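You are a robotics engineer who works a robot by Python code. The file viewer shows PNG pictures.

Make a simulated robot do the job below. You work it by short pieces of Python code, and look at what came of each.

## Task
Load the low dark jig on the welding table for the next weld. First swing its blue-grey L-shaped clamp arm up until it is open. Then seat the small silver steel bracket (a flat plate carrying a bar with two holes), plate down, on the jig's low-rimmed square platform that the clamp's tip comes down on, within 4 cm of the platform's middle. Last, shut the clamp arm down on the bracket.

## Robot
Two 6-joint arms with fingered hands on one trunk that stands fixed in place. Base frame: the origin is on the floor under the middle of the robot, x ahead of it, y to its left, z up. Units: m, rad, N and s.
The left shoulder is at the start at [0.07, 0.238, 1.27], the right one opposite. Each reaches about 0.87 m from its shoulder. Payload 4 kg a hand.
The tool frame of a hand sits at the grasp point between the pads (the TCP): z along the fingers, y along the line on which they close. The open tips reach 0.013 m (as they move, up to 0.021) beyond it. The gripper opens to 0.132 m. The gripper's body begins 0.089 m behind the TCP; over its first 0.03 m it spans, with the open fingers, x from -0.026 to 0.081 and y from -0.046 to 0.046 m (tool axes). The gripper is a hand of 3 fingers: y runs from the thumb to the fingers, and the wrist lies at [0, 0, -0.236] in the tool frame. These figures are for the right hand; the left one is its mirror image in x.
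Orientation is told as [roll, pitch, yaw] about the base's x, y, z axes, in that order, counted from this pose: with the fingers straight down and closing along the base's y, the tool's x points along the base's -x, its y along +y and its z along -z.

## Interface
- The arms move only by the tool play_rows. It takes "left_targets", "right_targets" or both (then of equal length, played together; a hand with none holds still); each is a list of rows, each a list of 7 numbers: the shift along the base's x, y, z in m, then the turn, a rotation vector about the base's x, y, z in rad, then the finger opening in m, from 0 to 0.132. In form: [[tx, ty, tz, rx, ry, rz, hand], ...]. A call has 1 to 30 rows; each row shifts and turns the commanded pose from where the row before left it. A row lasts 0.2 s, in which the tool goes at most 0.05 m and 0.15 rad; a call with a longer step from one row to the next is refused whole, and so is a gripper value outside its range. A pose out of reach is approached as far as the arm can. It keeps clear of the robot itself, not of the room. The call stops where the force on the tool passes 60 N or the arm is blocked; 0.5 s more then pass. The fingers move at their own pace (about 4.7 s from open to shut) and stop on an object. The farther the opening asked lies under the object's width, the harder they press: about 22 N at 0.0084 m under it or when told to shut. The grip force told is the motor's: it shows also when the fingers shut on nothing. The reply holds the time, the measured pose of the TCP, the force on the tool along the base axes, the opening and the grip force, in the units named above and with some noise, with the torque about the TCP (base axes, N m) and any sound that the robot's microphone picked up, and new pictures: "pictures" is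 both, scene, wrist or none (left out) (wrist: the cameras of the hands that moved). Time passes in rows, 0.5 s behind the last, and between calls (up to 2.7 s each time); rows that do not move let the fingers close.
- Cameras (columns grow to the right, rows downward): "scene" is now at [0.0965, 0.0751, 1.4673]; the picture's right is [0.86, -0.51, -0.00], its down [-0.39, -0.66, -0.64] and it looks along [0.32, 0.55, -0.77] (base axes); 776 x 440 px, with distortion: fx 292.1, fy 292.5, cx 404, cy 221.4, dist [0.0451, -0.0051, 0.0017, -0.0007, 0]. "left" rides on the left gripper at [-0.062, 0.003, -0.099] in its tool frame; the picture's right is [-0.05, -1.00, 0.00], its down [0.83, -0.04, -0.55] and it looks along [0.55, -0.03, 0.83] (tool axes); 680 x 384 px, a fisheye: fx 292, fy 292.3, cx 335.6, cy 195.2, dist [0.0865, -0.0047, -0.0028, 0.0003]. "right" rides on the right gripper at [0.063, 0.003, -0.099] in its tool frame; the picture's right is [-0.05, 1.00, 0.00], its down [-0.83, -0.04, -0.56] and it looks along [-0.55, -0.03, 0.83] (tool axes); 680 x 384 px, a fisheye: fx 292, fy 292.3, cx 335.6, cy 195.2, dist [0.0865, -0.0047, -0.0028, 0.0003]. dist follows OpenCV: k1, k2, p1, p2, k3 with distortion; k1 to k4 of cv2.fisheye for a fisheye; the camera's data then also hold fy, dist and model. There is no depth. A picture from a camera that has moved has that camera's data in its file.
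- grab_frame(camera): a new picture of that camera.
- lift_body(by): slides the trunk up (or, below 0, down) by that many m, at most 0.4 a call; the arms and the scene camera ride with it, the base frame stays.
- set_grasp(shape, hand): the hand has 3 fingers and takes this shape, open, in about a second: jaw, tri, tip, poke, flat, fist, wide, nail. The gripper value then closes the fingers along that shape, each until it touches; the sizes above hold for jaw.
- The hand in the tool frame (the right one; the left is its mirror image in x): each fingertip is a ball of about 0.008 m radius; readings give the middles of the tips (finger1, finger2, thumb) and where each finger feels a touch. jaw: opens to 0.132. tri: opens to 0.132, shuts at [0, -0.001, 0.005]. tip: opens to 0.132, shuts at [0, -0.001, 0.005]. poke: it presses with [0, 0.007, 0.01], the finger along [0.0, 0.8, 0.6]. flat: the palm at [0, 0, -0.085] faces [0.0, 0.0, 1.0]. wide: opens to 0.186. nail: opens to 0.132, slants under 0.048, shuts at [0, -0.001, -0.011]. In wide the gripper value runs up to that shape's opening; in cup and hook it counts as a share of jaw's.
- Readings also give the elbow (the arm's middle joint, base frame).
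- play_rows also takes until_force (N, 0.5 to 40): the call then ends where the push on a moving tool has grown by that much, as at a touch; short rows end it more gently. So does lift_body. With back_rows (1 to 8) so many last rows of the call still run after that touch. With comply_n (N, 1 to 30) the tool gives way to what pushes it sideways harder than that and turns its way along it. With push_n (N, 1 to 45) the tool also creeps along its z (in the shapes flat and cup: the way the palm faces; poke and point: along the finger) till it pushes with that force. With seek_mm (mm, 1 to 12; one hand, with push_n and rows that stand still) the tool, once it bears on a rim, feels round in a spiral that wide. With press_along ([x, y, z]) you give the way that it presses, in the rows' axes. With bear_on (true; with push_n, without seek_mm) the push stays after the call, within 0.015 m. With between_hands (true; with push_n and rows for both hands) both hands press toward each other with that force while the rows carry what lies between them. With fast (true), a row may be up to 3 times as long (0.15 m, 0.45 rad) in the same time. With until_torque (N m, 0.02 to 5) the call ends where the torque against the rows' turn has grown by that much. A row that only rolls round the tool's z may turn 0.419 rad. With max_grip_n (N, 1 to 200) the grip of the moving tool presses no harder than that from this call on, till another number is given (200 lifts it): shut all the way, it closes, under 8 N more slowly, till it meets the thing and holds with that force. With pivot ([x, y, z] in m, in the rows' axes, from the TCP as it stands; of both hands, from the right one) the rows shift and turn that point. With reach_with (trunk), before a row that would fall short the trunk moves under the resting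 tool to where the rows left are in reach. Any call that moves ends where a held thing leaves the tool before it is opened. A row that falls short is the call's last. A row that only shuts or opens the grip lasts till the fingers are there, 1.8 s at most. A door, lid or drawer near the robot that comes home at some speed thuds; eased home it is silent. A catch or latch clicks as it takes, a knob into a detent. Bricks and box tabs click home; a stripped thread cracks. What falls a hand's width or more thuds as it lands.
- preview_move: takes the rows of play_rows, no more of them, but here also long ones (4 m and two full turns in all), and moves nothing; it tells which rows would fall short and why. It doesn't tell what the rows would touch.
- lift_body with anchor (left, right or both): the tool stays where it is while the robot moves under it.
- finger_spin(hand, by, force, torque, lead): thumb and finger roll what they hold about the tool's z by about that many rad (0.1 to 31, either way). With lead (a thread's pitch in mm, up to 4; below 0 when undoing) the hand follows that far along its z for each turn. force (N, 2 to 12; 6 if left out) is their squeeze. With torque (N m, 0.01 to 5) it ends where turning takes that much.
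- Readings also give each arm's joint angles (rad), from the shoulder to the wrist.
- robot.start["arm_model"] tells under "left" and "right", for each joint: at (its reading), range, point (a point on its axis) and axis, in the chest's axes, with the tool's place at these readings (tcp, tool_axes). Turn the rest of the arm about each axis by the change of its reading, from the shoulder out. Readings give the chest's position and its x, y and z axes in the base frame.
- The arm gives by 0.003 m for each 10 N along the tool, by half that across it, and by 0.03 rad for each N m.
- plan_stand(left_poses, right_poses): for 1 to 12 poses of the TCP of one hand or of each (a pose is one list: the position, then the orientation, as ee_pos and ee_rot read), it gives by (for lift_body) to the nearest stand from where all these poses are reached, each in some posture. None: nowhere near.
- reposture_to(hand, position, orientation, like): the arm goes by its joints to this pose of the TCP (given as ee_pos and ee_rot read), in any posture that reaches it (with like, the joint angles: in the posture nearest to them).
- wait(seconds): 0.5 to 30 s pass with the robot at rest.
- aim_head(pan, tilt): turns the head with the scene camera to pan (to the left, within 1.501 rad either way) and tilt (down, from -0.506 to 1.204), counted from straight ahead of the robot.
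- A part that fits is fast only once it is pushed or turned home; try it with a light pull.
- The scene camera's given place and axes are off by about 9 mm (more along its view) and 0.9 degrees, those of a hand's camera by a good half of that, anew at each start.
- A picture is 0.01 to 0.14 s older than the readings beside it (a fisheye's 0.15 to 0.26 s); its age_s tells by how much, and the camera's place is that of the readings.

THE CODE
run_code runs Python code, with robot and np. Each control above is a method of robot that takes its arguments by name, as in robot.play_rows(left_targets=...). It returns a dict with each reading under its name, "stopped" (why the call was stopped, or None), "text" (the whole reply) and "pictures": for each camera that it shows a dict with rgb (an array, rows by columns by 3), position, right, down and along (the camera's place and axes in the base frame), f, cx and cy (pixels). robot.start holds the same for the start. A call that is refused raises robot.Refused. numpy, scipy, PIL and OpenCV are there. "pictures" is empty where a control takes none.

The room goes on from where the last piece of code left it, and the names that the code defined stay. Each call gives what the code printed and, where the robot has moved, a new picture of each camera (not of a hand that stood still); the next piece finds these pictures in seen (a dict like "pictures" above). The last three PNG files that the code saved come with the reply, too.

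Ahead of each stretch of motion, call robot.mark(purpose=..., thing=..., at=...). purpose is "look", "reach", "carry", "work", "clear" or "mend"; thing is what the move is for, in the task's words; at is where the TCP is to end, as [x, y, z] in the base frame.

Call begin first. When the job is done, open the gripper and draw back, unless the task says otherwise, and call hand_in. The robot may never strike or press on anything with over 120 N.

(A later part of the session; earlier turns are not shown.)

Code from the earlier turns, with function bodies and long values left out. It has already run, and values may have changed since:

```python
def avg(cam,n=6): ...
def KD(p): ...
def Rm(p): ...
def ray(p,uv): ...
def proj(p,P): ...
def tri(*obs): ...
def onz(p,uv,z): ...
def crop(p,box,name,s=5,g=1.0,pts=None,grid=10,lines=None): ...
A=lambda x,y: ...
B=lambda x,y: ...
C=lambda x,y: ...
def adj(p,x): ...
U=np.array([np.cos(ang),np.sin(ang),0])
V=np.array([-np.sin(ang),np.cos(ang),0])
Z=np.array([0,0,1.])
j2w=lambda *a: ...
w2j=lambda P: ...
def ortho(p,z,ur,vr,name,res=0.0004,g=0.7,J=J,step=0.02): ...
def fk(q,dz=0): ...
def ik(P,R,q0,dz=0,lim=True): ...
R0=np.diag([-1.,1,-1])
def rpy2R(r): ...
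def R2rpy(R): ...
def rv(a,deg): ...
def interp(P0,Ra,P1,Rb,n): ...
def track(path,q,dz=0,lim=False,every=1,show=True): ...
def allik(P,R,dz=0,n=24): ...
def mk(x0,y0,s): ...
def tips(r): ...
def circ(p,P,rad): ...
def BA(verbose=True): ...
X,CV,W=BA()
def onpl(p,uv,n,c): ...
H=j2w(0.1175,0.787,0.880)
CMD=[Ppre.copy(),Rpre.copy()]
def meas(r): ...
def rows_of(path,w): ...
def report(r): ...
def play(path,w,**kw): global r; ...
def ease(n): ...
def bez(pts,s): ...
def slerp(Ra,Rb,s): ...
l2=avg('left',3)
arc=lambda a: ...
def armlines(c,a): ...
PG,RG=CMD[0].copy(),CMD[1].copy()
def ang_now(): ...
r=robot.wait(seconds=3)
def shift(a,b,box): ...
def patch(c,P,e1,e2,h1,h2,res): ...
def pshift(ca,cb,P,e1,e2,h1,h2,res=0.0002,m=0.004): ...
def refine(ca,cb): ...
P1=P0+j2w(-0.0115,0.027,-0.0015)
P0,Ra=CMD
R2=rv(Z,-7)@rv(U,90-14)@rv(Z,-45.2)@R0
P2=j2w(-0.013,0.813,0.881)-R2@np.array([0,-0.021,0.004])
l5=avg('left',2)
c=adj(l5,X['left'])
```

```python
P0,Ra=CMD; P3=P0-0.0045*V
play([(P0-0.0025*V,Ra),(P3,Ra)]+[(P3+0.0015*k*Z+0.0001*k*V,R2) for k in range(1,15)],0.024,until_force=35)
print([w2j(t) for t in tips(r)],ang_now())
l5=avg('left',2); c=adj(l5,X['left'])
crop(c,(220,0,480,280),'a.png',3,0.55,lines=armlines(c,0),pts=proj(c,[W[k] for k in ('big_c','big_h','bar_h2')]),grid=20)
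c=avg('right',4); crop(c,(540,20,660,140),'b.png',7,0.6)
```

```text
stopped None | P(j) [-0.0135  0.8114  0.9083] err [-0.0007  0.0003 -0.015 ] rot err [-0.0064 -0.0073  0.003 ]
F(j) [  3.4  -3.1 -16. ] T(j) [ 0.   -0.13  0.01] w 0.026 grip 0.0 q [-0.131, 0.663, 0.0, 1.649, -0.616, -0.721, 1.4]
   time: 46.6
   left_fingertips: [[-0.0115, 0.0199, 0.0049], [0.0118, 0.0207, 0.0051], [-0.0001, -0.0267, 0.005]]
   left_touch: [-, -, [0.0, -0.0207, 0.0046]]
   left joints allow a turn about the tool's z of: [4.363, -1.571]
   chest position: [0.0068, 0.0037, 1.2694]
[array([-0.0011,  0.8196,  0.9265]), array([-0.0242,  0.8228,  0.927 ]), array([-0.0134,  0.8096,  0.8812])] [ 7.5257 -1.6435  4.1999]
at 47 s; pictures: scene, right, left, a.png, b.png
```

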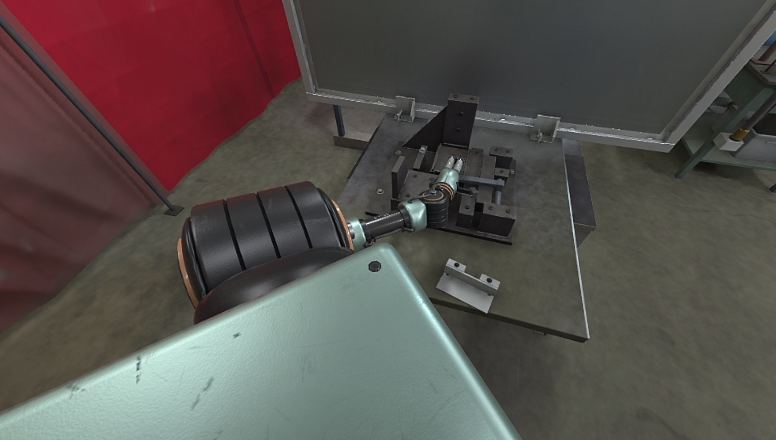

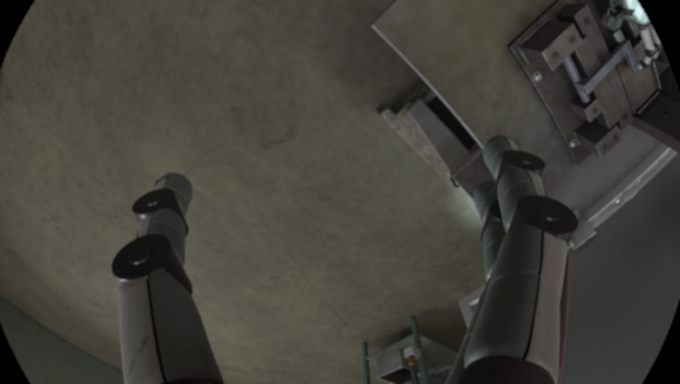

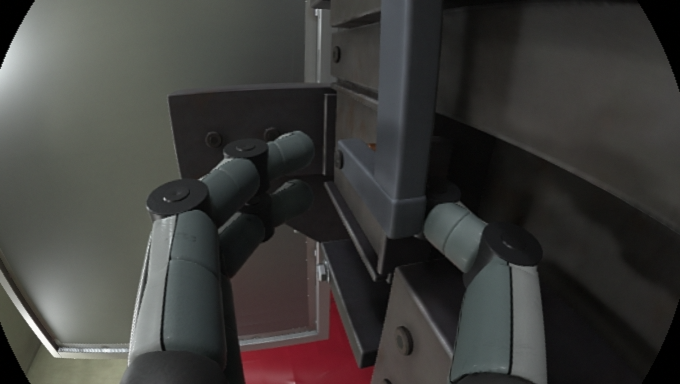

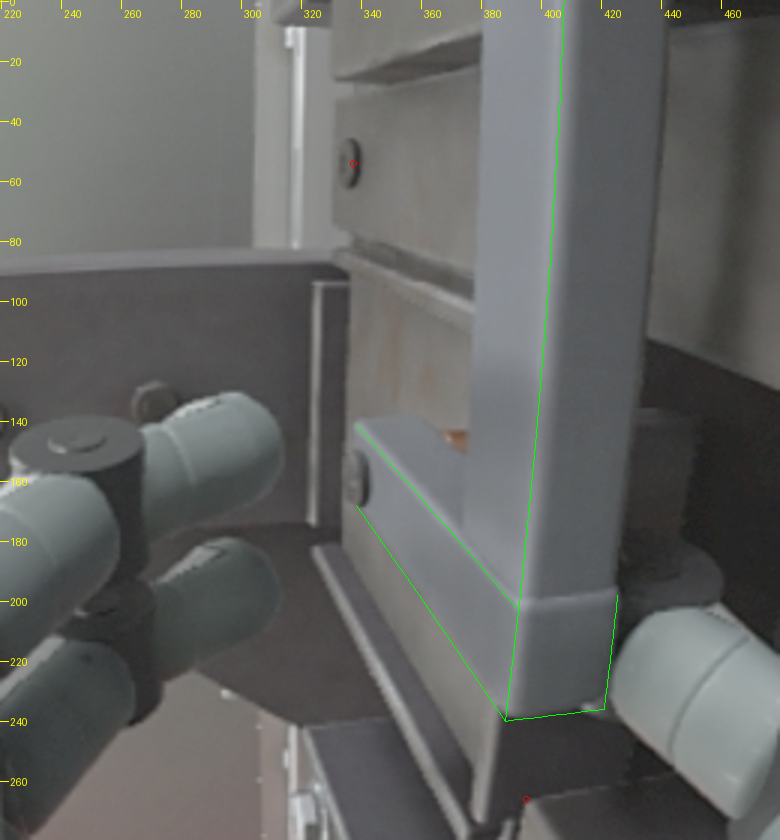

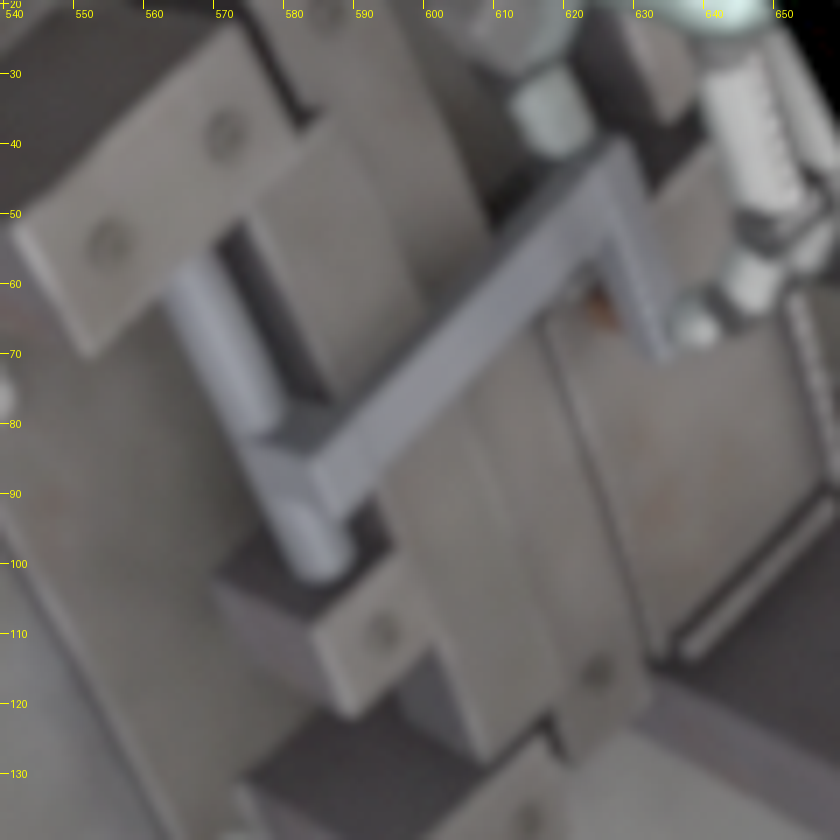

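```python
P0,Ra=CMD
PG2=j2w(-0.004,0.7885,0.896)-0.004*R2[:,2]
robot.mark(purpose='mend',thing='clamp arm',at=PG2.tolist())
play([(bez([P0,P0-0.022*Z,P0-0.022*Z,PG2],s),R2) for s in ease(9)]+[(PG2,R2)]*2,[0.024]*9+[0,0])
la=avg('left',3)
play([(PG2+s*j2w(0,-0.011,-0.012),R2) for s in np.linspace(0.125,1,8)]+[(PG2+j2w(0,-0.011,-0.012),R2)]*3,0.0)
print([w2j(t) for t in tips(r)],ang_now())
l5=avg('left',3); c=adj(l5,X['left'])
crop(c,(220,0,480,280),'a.png',3,0.55,lines=armlines(c,0),pts=proj(c,[W[k] for k in ('big_c','big_h','bar_h2')]),grid=20)
```

```text
stopped None | P(j) [-0.0042  0.7854  0.8898] err [ 0.0002  0.0007 -0.0072] rot err [ 0.0049 -0.0056  0.0001]
F(j) [0.4 2.4 0.5] T(j) [ 0.13 -0.04 -0.01] w 0.0112 grip 21.9 q [-0.157, 0.578, 0.0, 1.655, -0.738, -0.709, 1.435]
   time: 50.2
   left_mean force: [1.33, 0.62, 0.52]
   left_fingertips: [[-0.0118, 0.0185, 0.0043], [0.0116, 0.0182, 0.0046], [0.0001, -0.0067, 0.0025]]
   left_touch: [[-0.0125, 0.0132, 0.0057], [0.0104, 0.0133, 0.0059], [0.001, -0.0006, 0.0019]]
   left joints allow a turn about the tool's z of: [4.363, -1.571]
   chest position: [0.0038, 0.0023, 1.2707]
stopped None | P(j) [-0.0038  0.7788  0.8852] err [0.0006 0.0052 0.0002] rot err [ 0.0168 -0.0071  0.0001]
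F(j) [-2.1 14.2 13.8] T(j) [ 0.08 -0.12  0.05] w 0.0112 grip 22.3 q [-0.168, 0.557, 0.0, 1.651, -0.791, -0.702, 1.464]
   time: 52.5
   left_mean force: [8.74, 11.72, 14.69]
   left_fingertips: [[-0.012, 0.0226, 0.0061], [0.0116, 0.0231, 0.0055], [0.0, -0.003, 0.0011]]
   left_touch: [[-0.0118, 0.0179, 0.0077], [0.0124, 0.018, 0.0076], [0.001, 0.0023, 0.0004]]
   left joints allow a turn about the tool's z of: [4.363, -1.571]
   chest position: [0.0033, 0.0026, 1.2708]
[array([0.0093, 0.7883, 0.9059]), array([-0.0142,  0.7907,  0.9064]), array([-0.0038,  0.7792,  0.882 ])] [ 8.8518 -1.6912  4.0178]
at 53 s; pictures: scene, left, a.png
```

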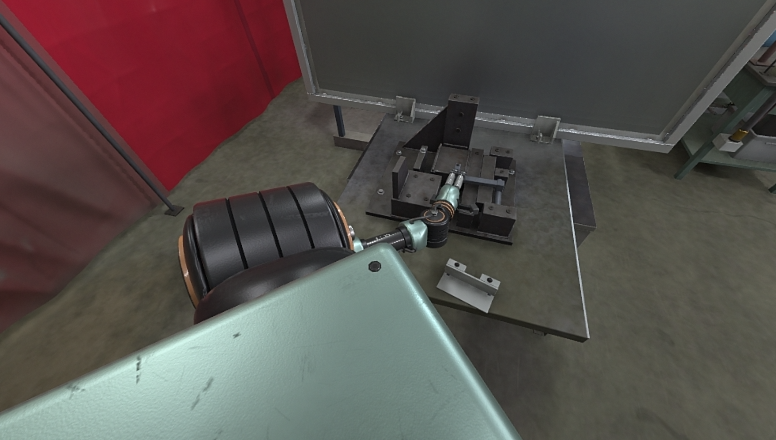

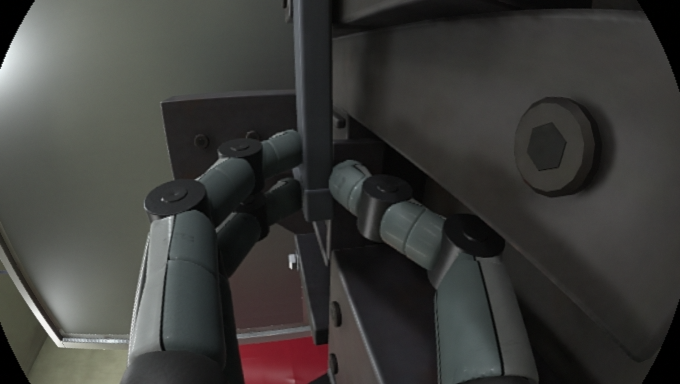

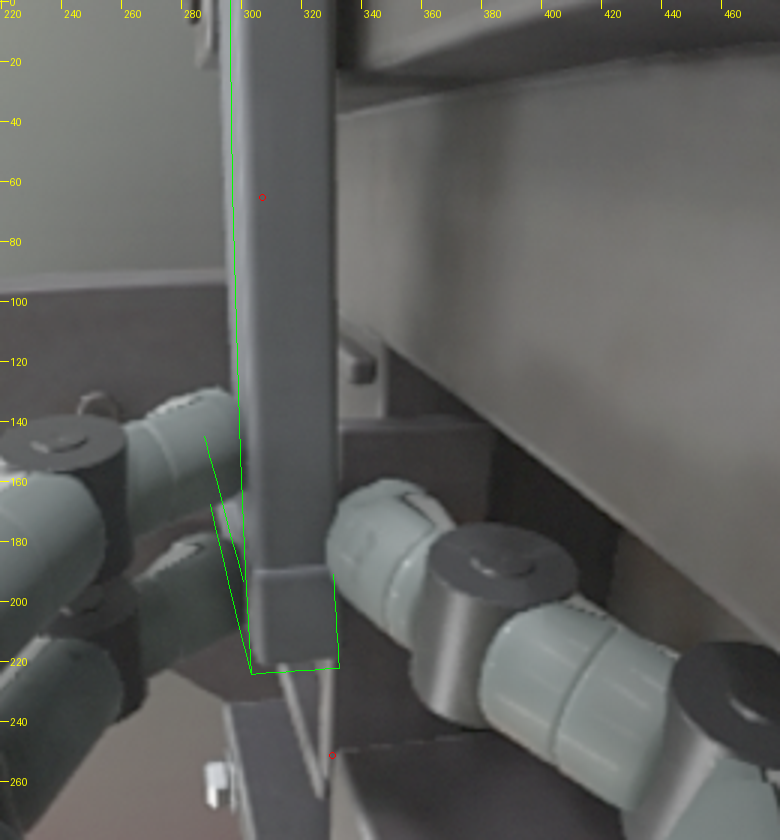

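```python
CMD[0]=CMD[0]+j2w(0,0.0007,-0.0072); P0,Ra=CMD
P1=j2w(-0.0125,0.8115,0.901)
Pm=j2w(-0.005,0.785,0.897)
play([(P0+(Pm-P0)*s,Ra) for s in ease(4)]+[(Pm,Ra)]+[(Pm+(P1-Pm)*s,slerp(Ra,RG,s)) for s in ease(7)],[0,0,0.03]+[0.03]*9)
print([w2j(t) for t in tips(r)],ang_now())
lz=avg('left',4)
```

```text
stopped None | P(j) [-0.013   0.8099  0.9026] err [-0.0005 -0.0016  0.0016] rot err [ 0.0037 -0.0028  0.0029]
F(j) [-0.6 -0.4 -0.1] T(j) [-0.04  0.02 -0.03] w 0.03 grip 0.0 q [-0.141, 0.752, 0.0, 1.672, -0.319, -0.712, 1.218]
   time: 56.0
   left_fingertips: [[-0.0127, 0.0243, 0.0048], [0.0118, 0.0234, 0.0054], [-0.0008, -0.0238, 0.0042]]
   left joints allow a turn about the tool's z of: [4.189, -1.745]
   chest position: [0.0035, 0.0024, 1.2707]
[array([0.002 , 0.8207, 0.9234]), array([-0.0221,  0.8256,  0.9223]), array([-0.0131,  0.8049,  0.8789])] [ 0.2132 -0.1578  0.165 ]
at 56 s; pictures: scene, left
```

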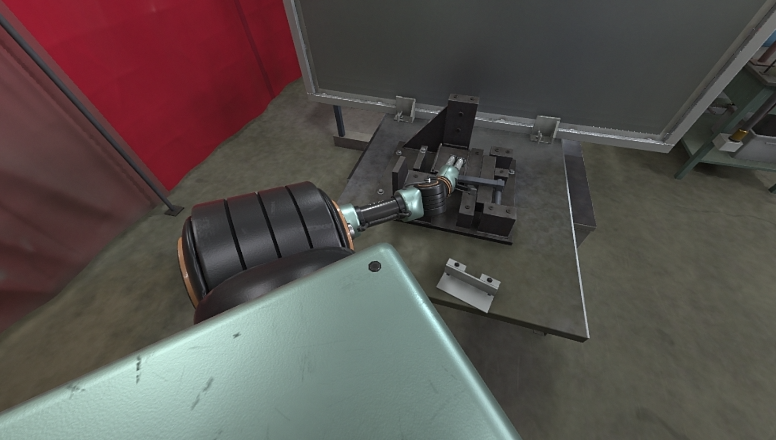

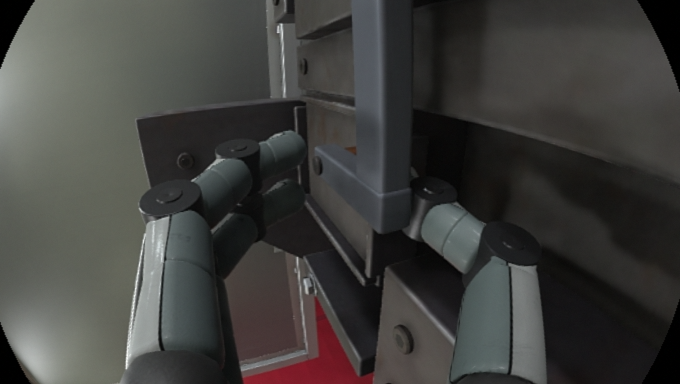

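```python
CMD[0]=meas(r)[0]; P0,Ra=CMD
robot.mark(purpose='work',thing='clamp arm',at=(P0+j2w(0.005,0.002,0.038)).tolist())
play([(P0+s*j2w(0.005,0.002,0.038),Ra) for s in np.linspace(0.05,1,20)]+[(P0+j2w(0.005,0.002,0.038),Ra)]*3,0.03)
print([w2j(t) for t in tips(r)],ang_now())
l5=avg('left',3); c=adj(l5,X['left'])
crop(c,(220,0,480,280),'a.png',3,0.55,lines=armlines(c,0),pts=proj(c,[W[k] for k in ('big_c','big_h','bar_h2')]),grid=20)
```

```text
stopped None | P(j) [-0.012   0.8117  0.9187] err [-0.004  -0.0002 -0.0219] rot err [ 0.0067 -0.0084  0.0139]
F(j) [  1.9  -6.8 -45.8] T(j) [ 1.09 -0.25  0.1 ] w 0.0347 grip 0.0 q [-0.159, 0.798, 0.0, 1.74, -0.297, -0.775, 1.241]
   time: 60.7
   left_mean force: [-2.44, -5.97, -46.12]
   left_fingertips: [[-0.0127, 0.0243, 0.0048], [0.0118, 0.0234, 0.0054], [0.0006, -0.0312, 0.005]]
   left_touch: [-, -, [0.0002, -0.0328, -0.0182]]
   left joints allow a turn about the tool's z of: [4.189, -1.745]
   chest position: [0.0099, 0.0077, 1.2691]
   heard: click
[array([0.0027, 0.8227, 0.9396]), array([-0.0214,  0.8272,  0.9384]), array([-0.0136,  0.8051,  0.8878])] [ 0.3867 -0.4804  0.7966]
at 61 s; pictures: scene, right, left, a.png
```

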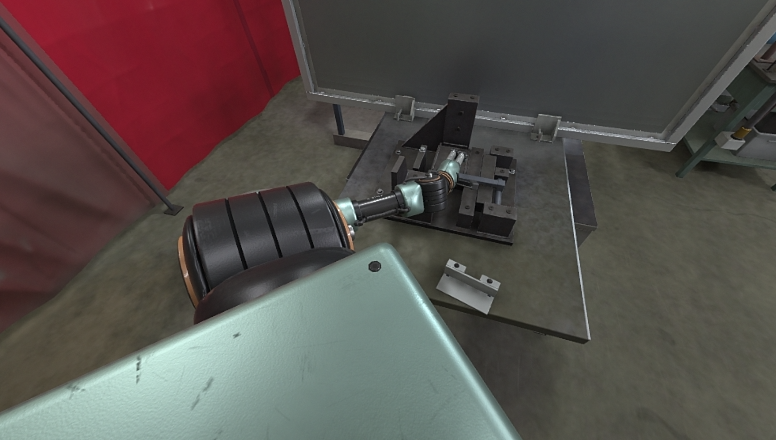

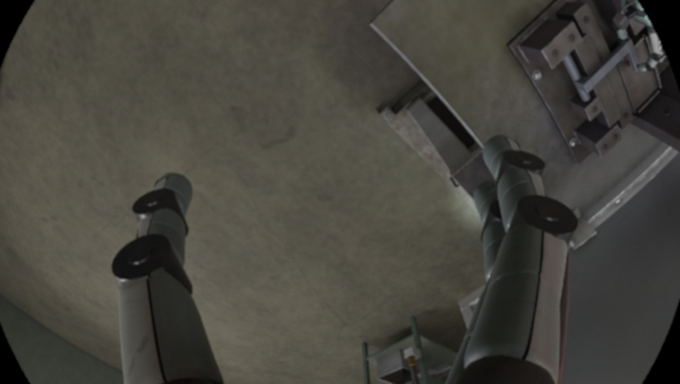

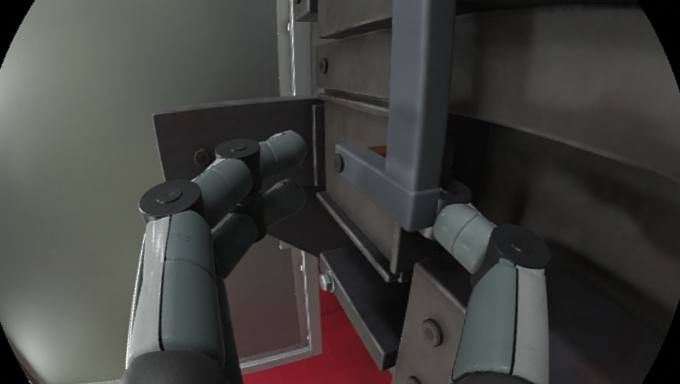

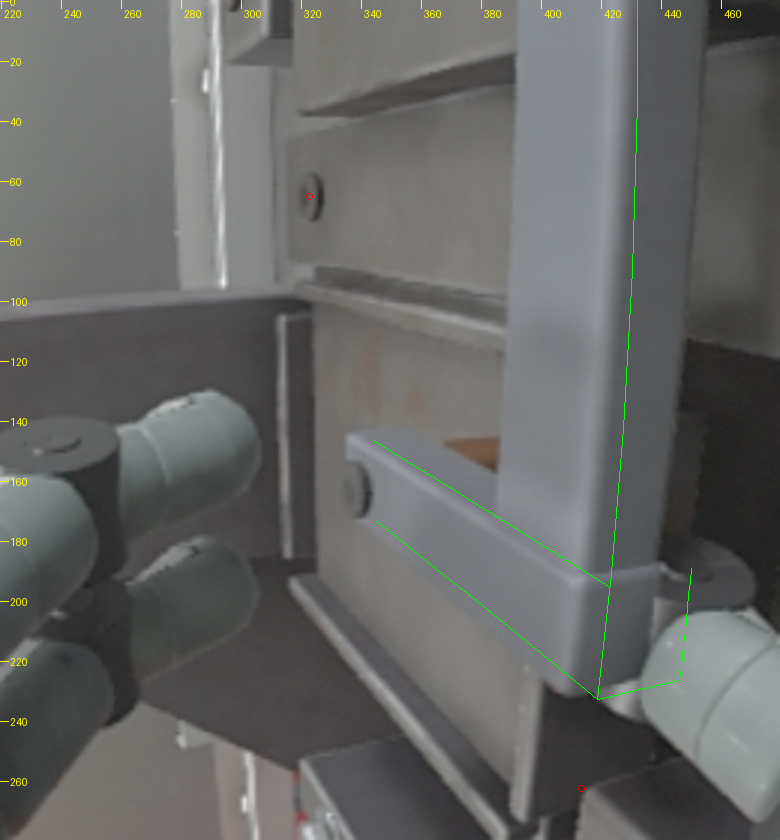

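```python
def swing(deg,n,w,extra=np.zeros(3),hold=2,**kw):
    P0,Ra=CMD
    path=[(H+rv(V,deg*s)@(P0-H+extra*s),rv(V,deg*s)@Ra) for s in np.arange(1,n+1)/n]
    play(path+[path[-1]]*hold,w,**kw)
def status(a=None):
    P,R=meas(r); F=w2j(r.get('left_mean force',r['left_contact_force'])) if False else w2j(r['left_contact_force']); d=w2j(P-H)
    print('tips',[w2j(t) for t in tips(r)],'hand roll',ang_now())
    print('torque about hinge',round(d[2]*F[0]-d[0]*F[2]+w2j(r['left_ft_torque'])[1],2))
    t=w2j(tips(r)[2]-H); th=np.degrees(np.arctan2(t[2],-t[0])); print('thumb angle',th,'radius',np.hypot(t[0],t[2]),'F radial out',(F[0]*t[0]+F[2]*t[2])/np.hypot(t[0],t[2]))
    if a is None: a=th-1
    c=adj(avg('left',2),X['left']); crop(c,(220,0,520,300),'a.png',3,0.55,lines=armlines(c,a),grid=20)
    c=adj(avg('right',3),X['right']); crop(c,(520,0,680,150),'b.png',5,0.6,lines=armlines(c,a),grid=20)
swing(12,12,0.03,extra=0.001*U); status()
```

```text
stopped None | P(j) [0.0044 0.8114 0.9517] err [-0.0039 -0.0005 -0.0135] rot err [-0.0039 -0.0079  0.0035]
F(j) [ -4.1  -6.6 -24.1] T(j) [ 0.25 -0.08 -0.03] w 0.0297 grip 0.1 q [-0.038, 0.75, 0.0, 1.791, -0.204, -0.967, 0.876]
   time: 63.8
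   left_mean force: [-7.31, -1.83, -24.38]
   left_fingertips: [[-0.0127, 0.0243, 0.0048], [0.0118, 0.0234, 0.0054], [-0.0002, -0.024, 0.0043]]
   left_touch: [-, -, [-0.0005, -0.019, 0.0019]]
   left joints allow a turn about the tool's z of: [3.84, -2.094]
   chest position: [0.0051, 0.0049, 1.2694]
tips [array([0.0232, 0.8224, 0.969 ]), array([-0.0005,  0.8272,  0.9727]), array([-0.0011,  0.8063,  0.9285])] hand roll [-0.2409 11.545   0.1774]
torque about hinge -3.11
thumb angle 22.2340786565939 radius 0.12814961571042147 F radial out -5.278775633181995
at 64 s; pictures: scene, right, left, a.png, b.png
```

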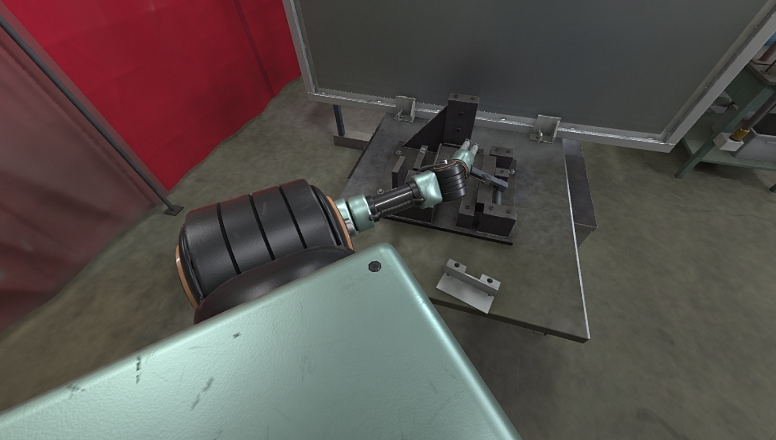

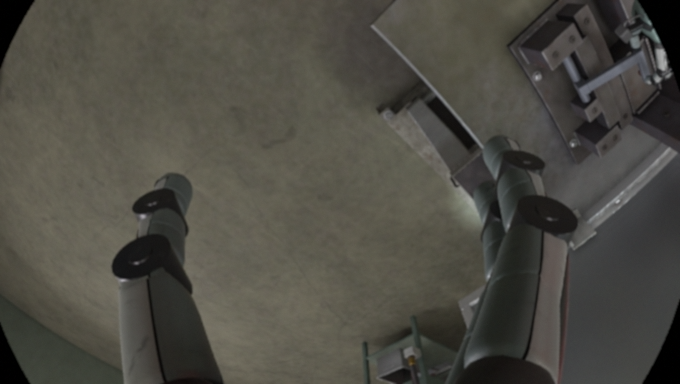

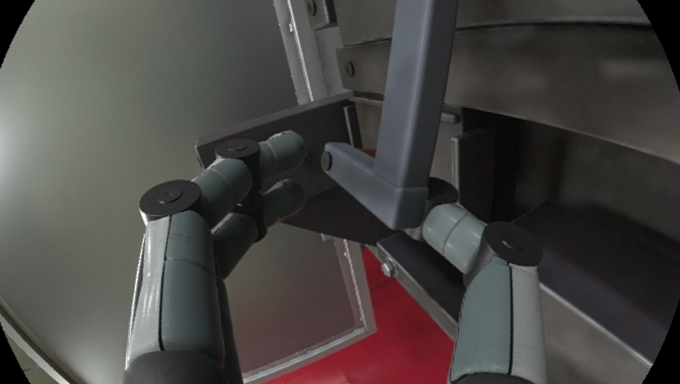

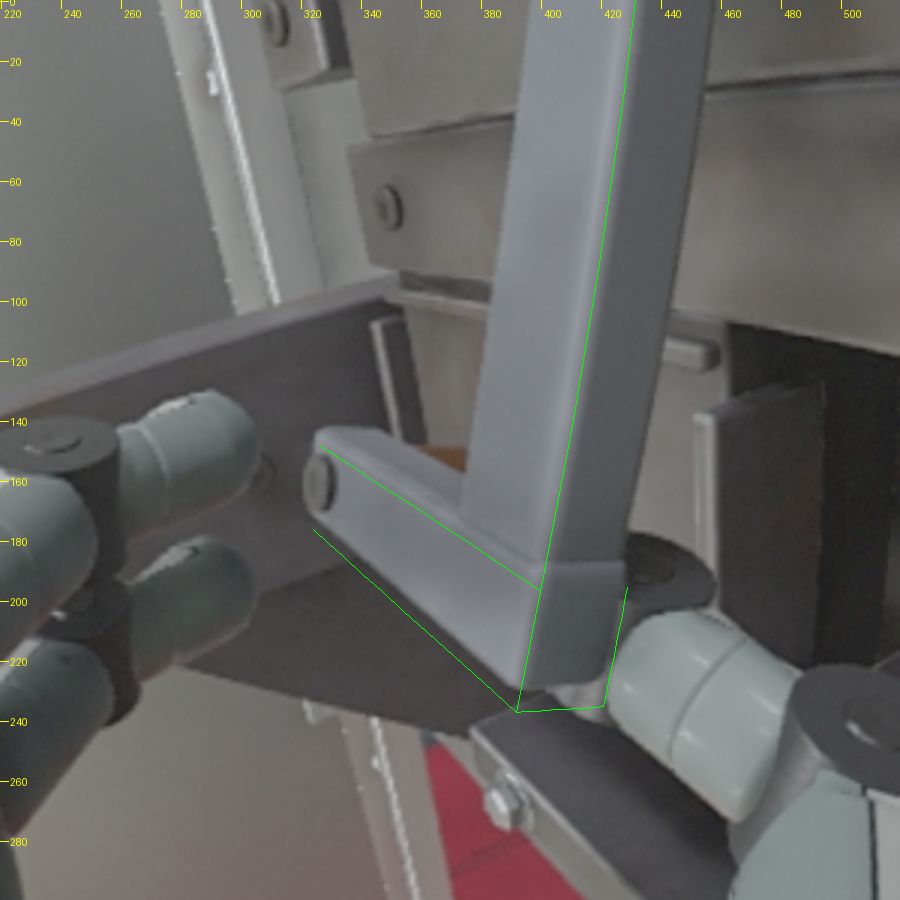

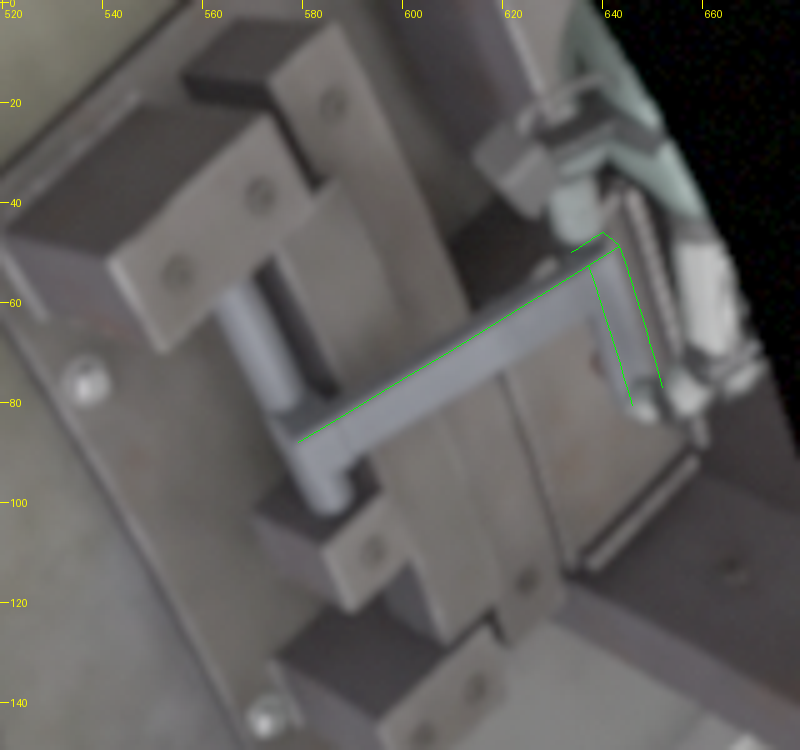

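```python
l6=avg('left',4); c=adj(l6,X['left']); m=mk(220,0,3)
print('bar_h2 pred',proj(c,W['bar_h2']),'seen',m(387,207),'bolt',proj(c,W['bolt_m']),m(501,805))
for k,uv in (('arm_corner_out',m(518,685)),('tip_h',m(319,481))):
    p0=w2j(W[k]); p=w2j(onpl(c,uv,V,p0[1])); h=w2j(H)
    print(k,p0,p,'rad',np.hypot(*(p0-h)[[0,2]]),np.hypot(*(p-h)[[0,2]]),'ang',np.degrees(np.arctan2((p-h)[2],-(p-h)[0])-np.arctan2((p0-h)[2],-(p0-h)[0])))
rr=avg('right',5); c=adj(rr,X['right']); crop(c,(570,20,670,130),'b.png',8,0.6,lines=armlines(c,21.5),pts=proj(c,[W[k] for k in ('blk2_h','bar_h1','bar_h2','blk1_h1')]))
ss=avg('scene',5); c=adj(ss,X['scene']); crop(c,(440,130,530,220),'c.png',9,0.6,lines=armlines(c,21.5),pts=proj(c,[W[k] for k in ('blk2_h','bar_h1','bar_h2','blk1_h1')]))
```

```text
bar_h2 pred [[349.9847  70.0605]] seen (348.5, 68.5) bolt [[388.0776 268.3761]] (386.5, 267.8333333333333)
arm_corner_out [-0.0203  0.7774  0.9017] [0.0004 0.7774 0.9495] rad 0.13947539233840597 0.13618748106688963 ang 21.702315790626567
tip_h [-0.0138  0.8381  0.9035] [0.0069 0.8381 0.9486] rad 0.13337692090503733 0.13021237369159966 ang 21.65213834290509
at 64 s; pictures: b.png, c.png
```

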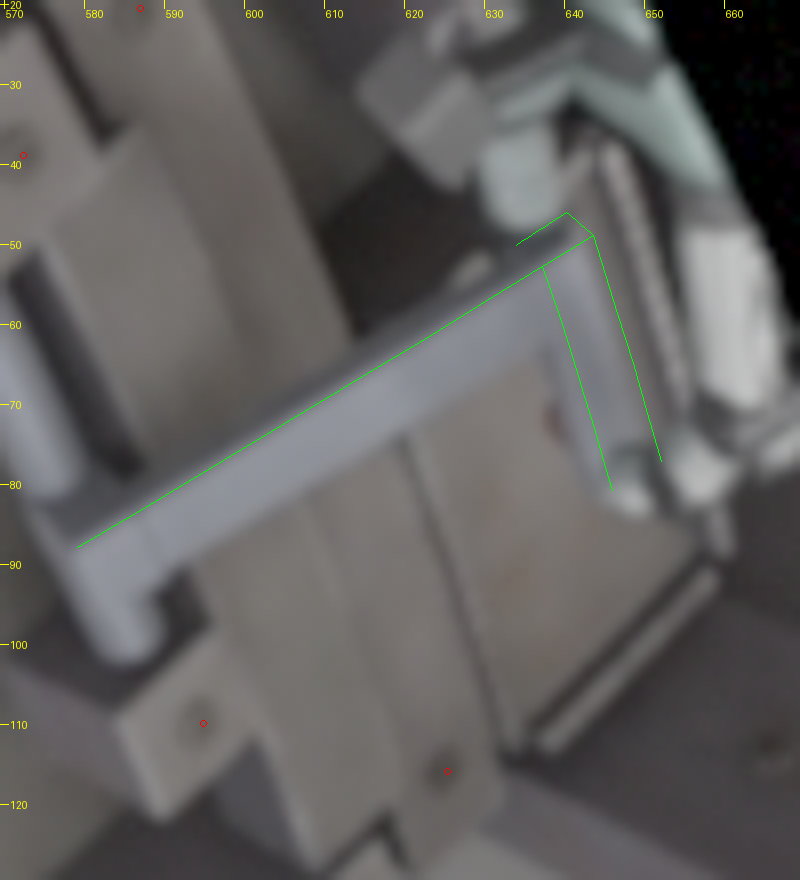

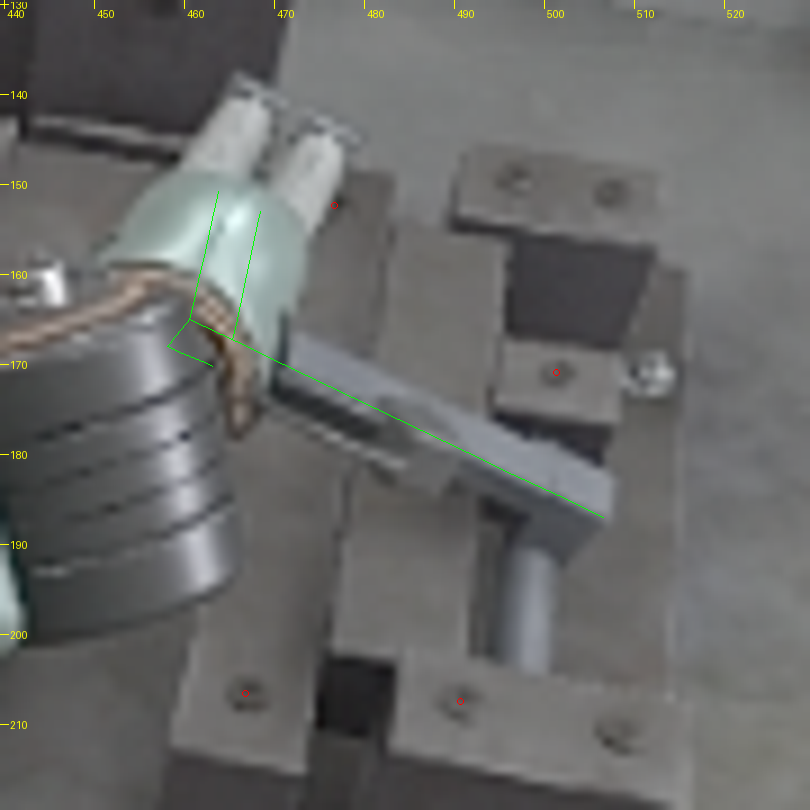

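```python
H=j2w(0.1175,0.787,0.875)
def swing(deg,n,w,extra=np.zeros(3),roll=0,hold=2,about=2,**kw):
    P0,Ra=CMD; t=Ra@np.array(r['left_fingertips'][about])
    path=[(H+rv(V,deg*s)@(P0+t-rv(V,roll*s)@t-H+extra*s),rv(V,(deg+roll)*s)@Ra) for s in np.arange(1,n+1)/n]
    play(path+[path[-1]]*hold,w,**kw)
robot.mark(purpose='work',thing='clamp arm',at=(H+rv(V,65)@(meas(r)[0]-H)).tolist())
swing(35,18,0.03,extra=rv(V,21)@(0.003*U),roll=8,until_force=18); status()
```

```text
stopped None | P(j) [0.0831 0.8138 1.0071] err [-0.0003  0.0019  0.0008] rot err [ 0.0035  0.0007 -0.0016]
F(j) [-2.8  0.1 -1.1] T(j) [ 0.04  0.01 -0.01] w 0.029 grip 0.0 q [0.379, 0.265, 0.0, 1.606, -0.717, -1.25, -0.08]
   time: 68.0
   left_mean force: [-2.51, 1.41, -0.45]
   left_fingertips: [[-0.0127, 0.0243, 0.0048], [0.0118, 0.0234, 0.0054], [0.0, -0.0231, 0.0044]]
   left_touch: [-, -, [-0.0004, -0.0168, 0.0014]]
   left joints allow a turn about the tool's z of: [2.793, -2.967]
   chest position: [0.0044, 0.0019, 1.2698]
tips [array([0.1088, 0.8246, 1.0067]), array([0.0942, 0.8294, 1.0258]), array([0.0637, 0.8093, 0.9946])] hand roll [ 0.2293 55.0429  0.0141]
torque about hinge -0.4
thumb angle 65.79021981596955 radius 0.13111505903716683 F radial out 0.15681801136755216
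at 68 s; pictures: scene, left, a.png, b.png
```

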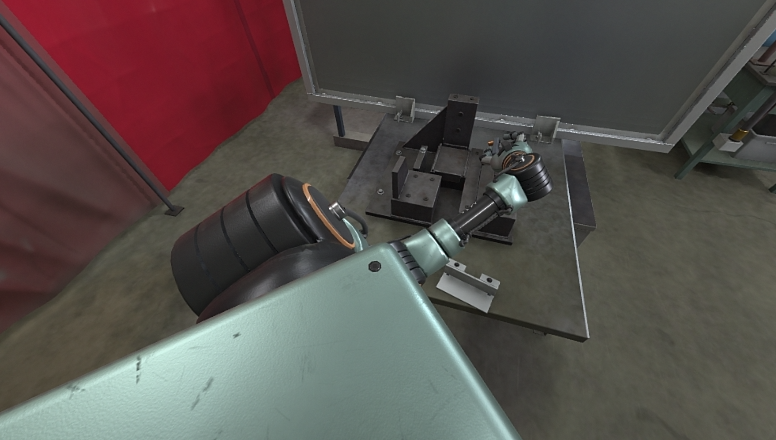

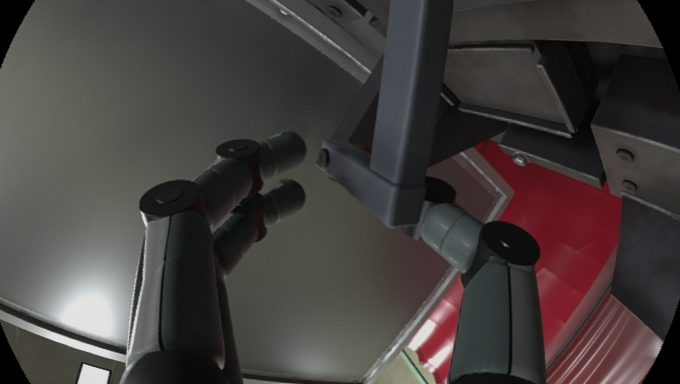

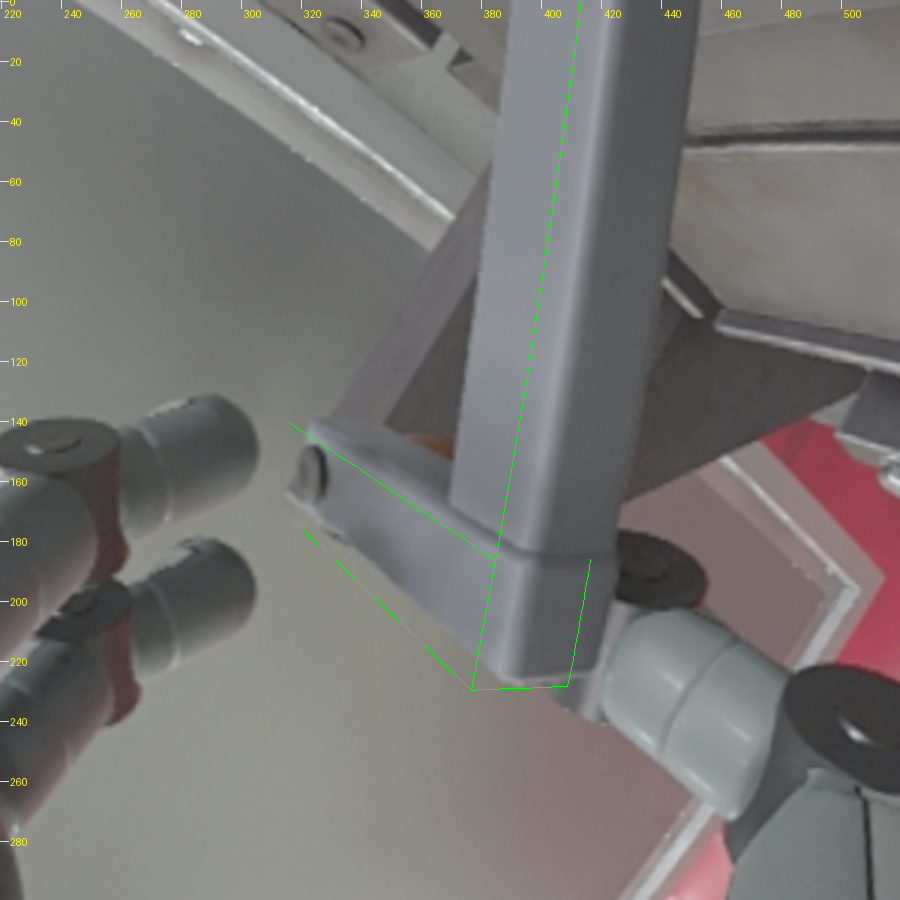

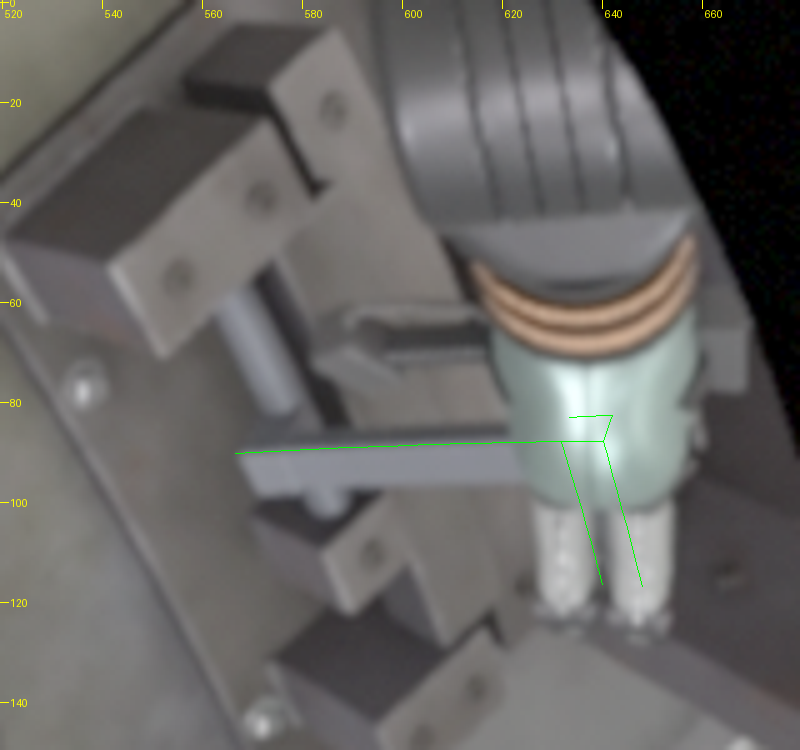

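```python
P0,Ra=CMD
print(robot.preview_move(left_targets=rows_of([(H+rv(V,a)@(P0-H),rv(V,a)@Ra) for a in range(5,56,5)],0.03))['text'])
swing(44,22,0.03,extra=rv(V,63)@(0.002*U),roll=0,until_force=7,hold=0); status()
```

```text
every row is in reach
left fingertips at the last pose, as now bent (base frame): [[0.738, 0.424, 0.957], [0.748, 0.421, 0.979], [0.703, 0.438, 0.986]]
stopped stopped in row 22 (left hand): the force on the tool changed by as much as was asked; the commanded pose now lies on the row's line, as far along as the tool got | P(j) [0.1724 0.8153 1.    ] err [0. 0. 0.] rot err [0. 0. 0.]
F(j) [-7.6 -1.2  0.6] T(j) [-0.02 -0.02 -0.08] w 0.0308 grip 0.1 q [0.665, -0.01, 0.0, 0.983, -1.415, -1.201, -0.307]
   time: 73.0
   left_fingertips: [[-0.0127, 0.0243, 0.0048], [0.0118, 0.0234, 0.0054], [-0.0003, -0.0259, 0.0042]]
   left_touch: [-, -, [0.0, -0.0267, -0.0183]]
   left joints allow a turn about the tool's z of: [2.618, -3.316]
   chest position: [0.0015, 0.0015, 1.27]
   stopped in row 22 (left hand): the force on the tool changed by as much as was asked; the commanded pose now lies on the row's line, as far along as the tool got
tips [array([0.1913, 0.8262, 0.9828]), array([0.1931, 0.8309, 1.0068]), array([0.147 , 0.8097, 1.0037])] hand roll [ 0.6585 96.58    0.0779]
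torque about hinge -1.0
thumb angle 102.91533085574446 radius 0.13203759683418603 F radial out -1.105324179479651
at 73 s; pictures: scene, left, a.png, b.png
```

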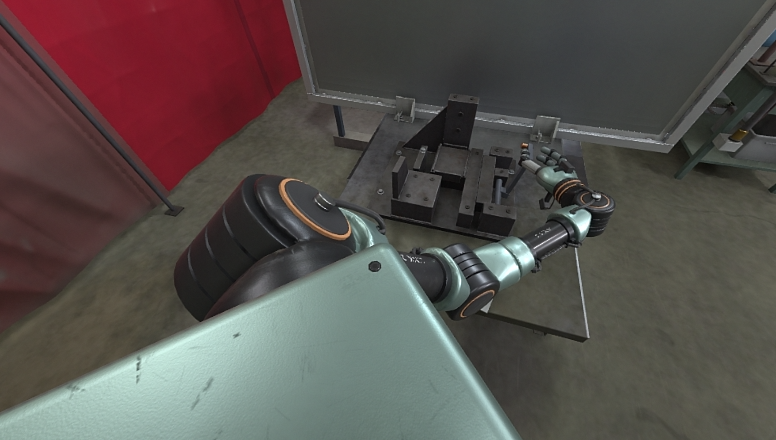

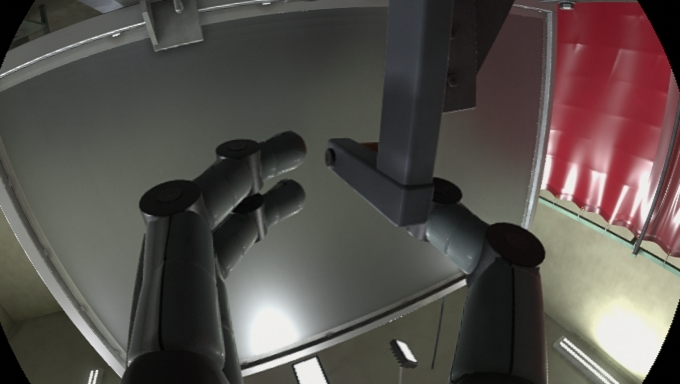

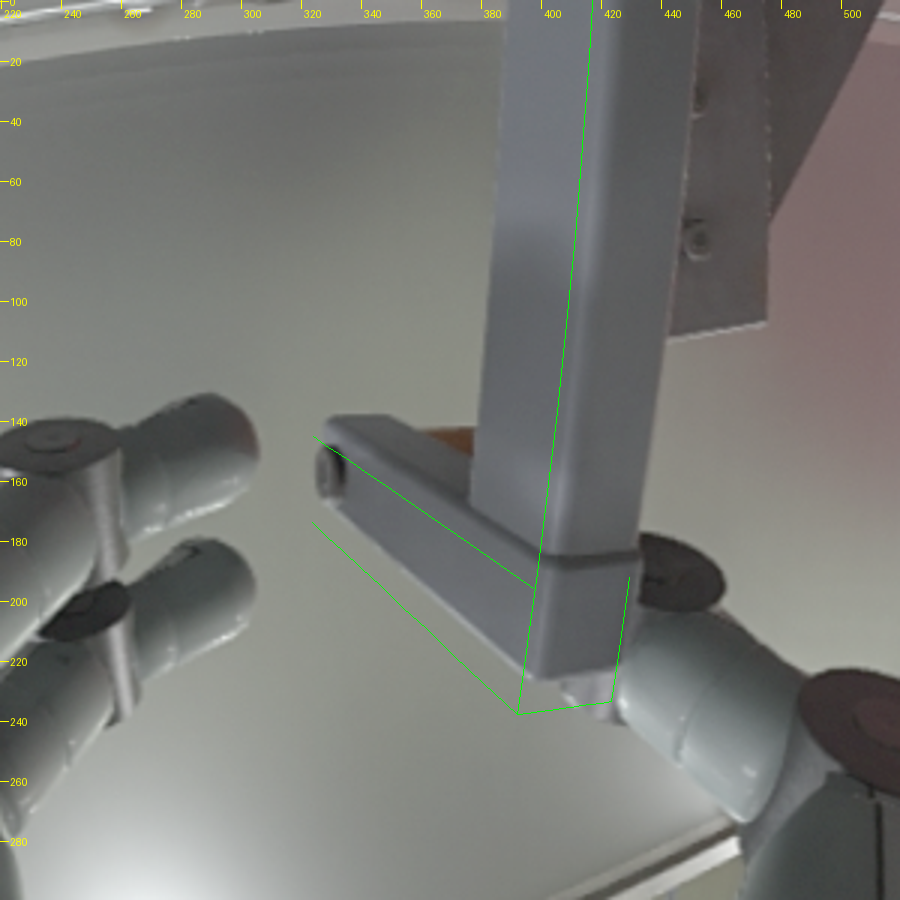

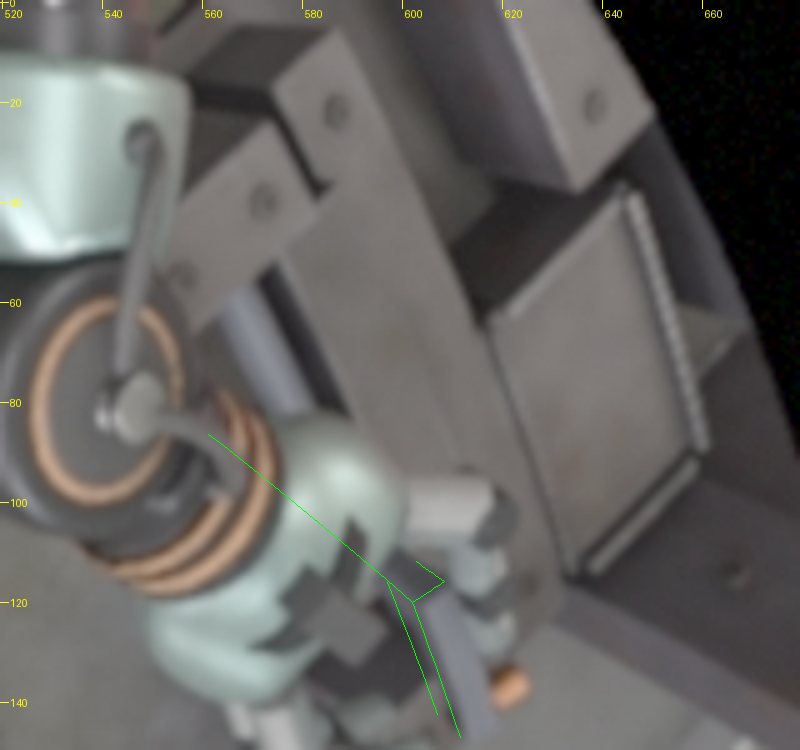

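```python
P0,Ra=CMD
robot.mark(purpose='clear',thing='clamp arm',at=(P0-0.06*Ra[:,2]-0.008*U).tolist())
play([(P0+s*j2w(-0.010,-0.004*s,0.001),Ra) for s in ease(4)],0.03)
CMD[:]=meas(r)
l7=avg('left',4); sc2=avg('scene',8); r2=avg('right',8)
c=adj(l7,X['left']); crop(c,(280,100,480,280),'a.png',5,0.55,lines=armlines(c,100),grid=20)
crop(sc2,(420,125,540,215),'b.png',9,0.6); crop(r2,(590,20,675,160),'c.png',7,0.6)
```

```text
stopped None | P(j) [0.1667 0.8091 0.9965] err [ 0.0044 -0.0022 -0.0045] rot err [-0.0117  0.0057 -0.0009]
F(j) [-0.6 -0.   0.5] T(j) [-0.04 -0.    0.02] w 0.029 grip 0.0 q [0.628, -0.007, 0.0, 1.042, -1.395, -1.204, -0.344]
   time: 74.5
   left_fingertips: [[-0.0127, 0.0243, 0.0048], [0.0118, 0.0234, 0.0054], [-0.0002, -0.0216, 0.0026]]
   left_touch: [-, -, [-0.0004, -0.0129, 0.0004]]
   left joints allow a turn about the tool's z of: [2.618, -3.316]
   chest position: [0.0037, 0.0016, 1.2698]
at 74 s; pictures: scene, left, a.png, b.png, c.png
```

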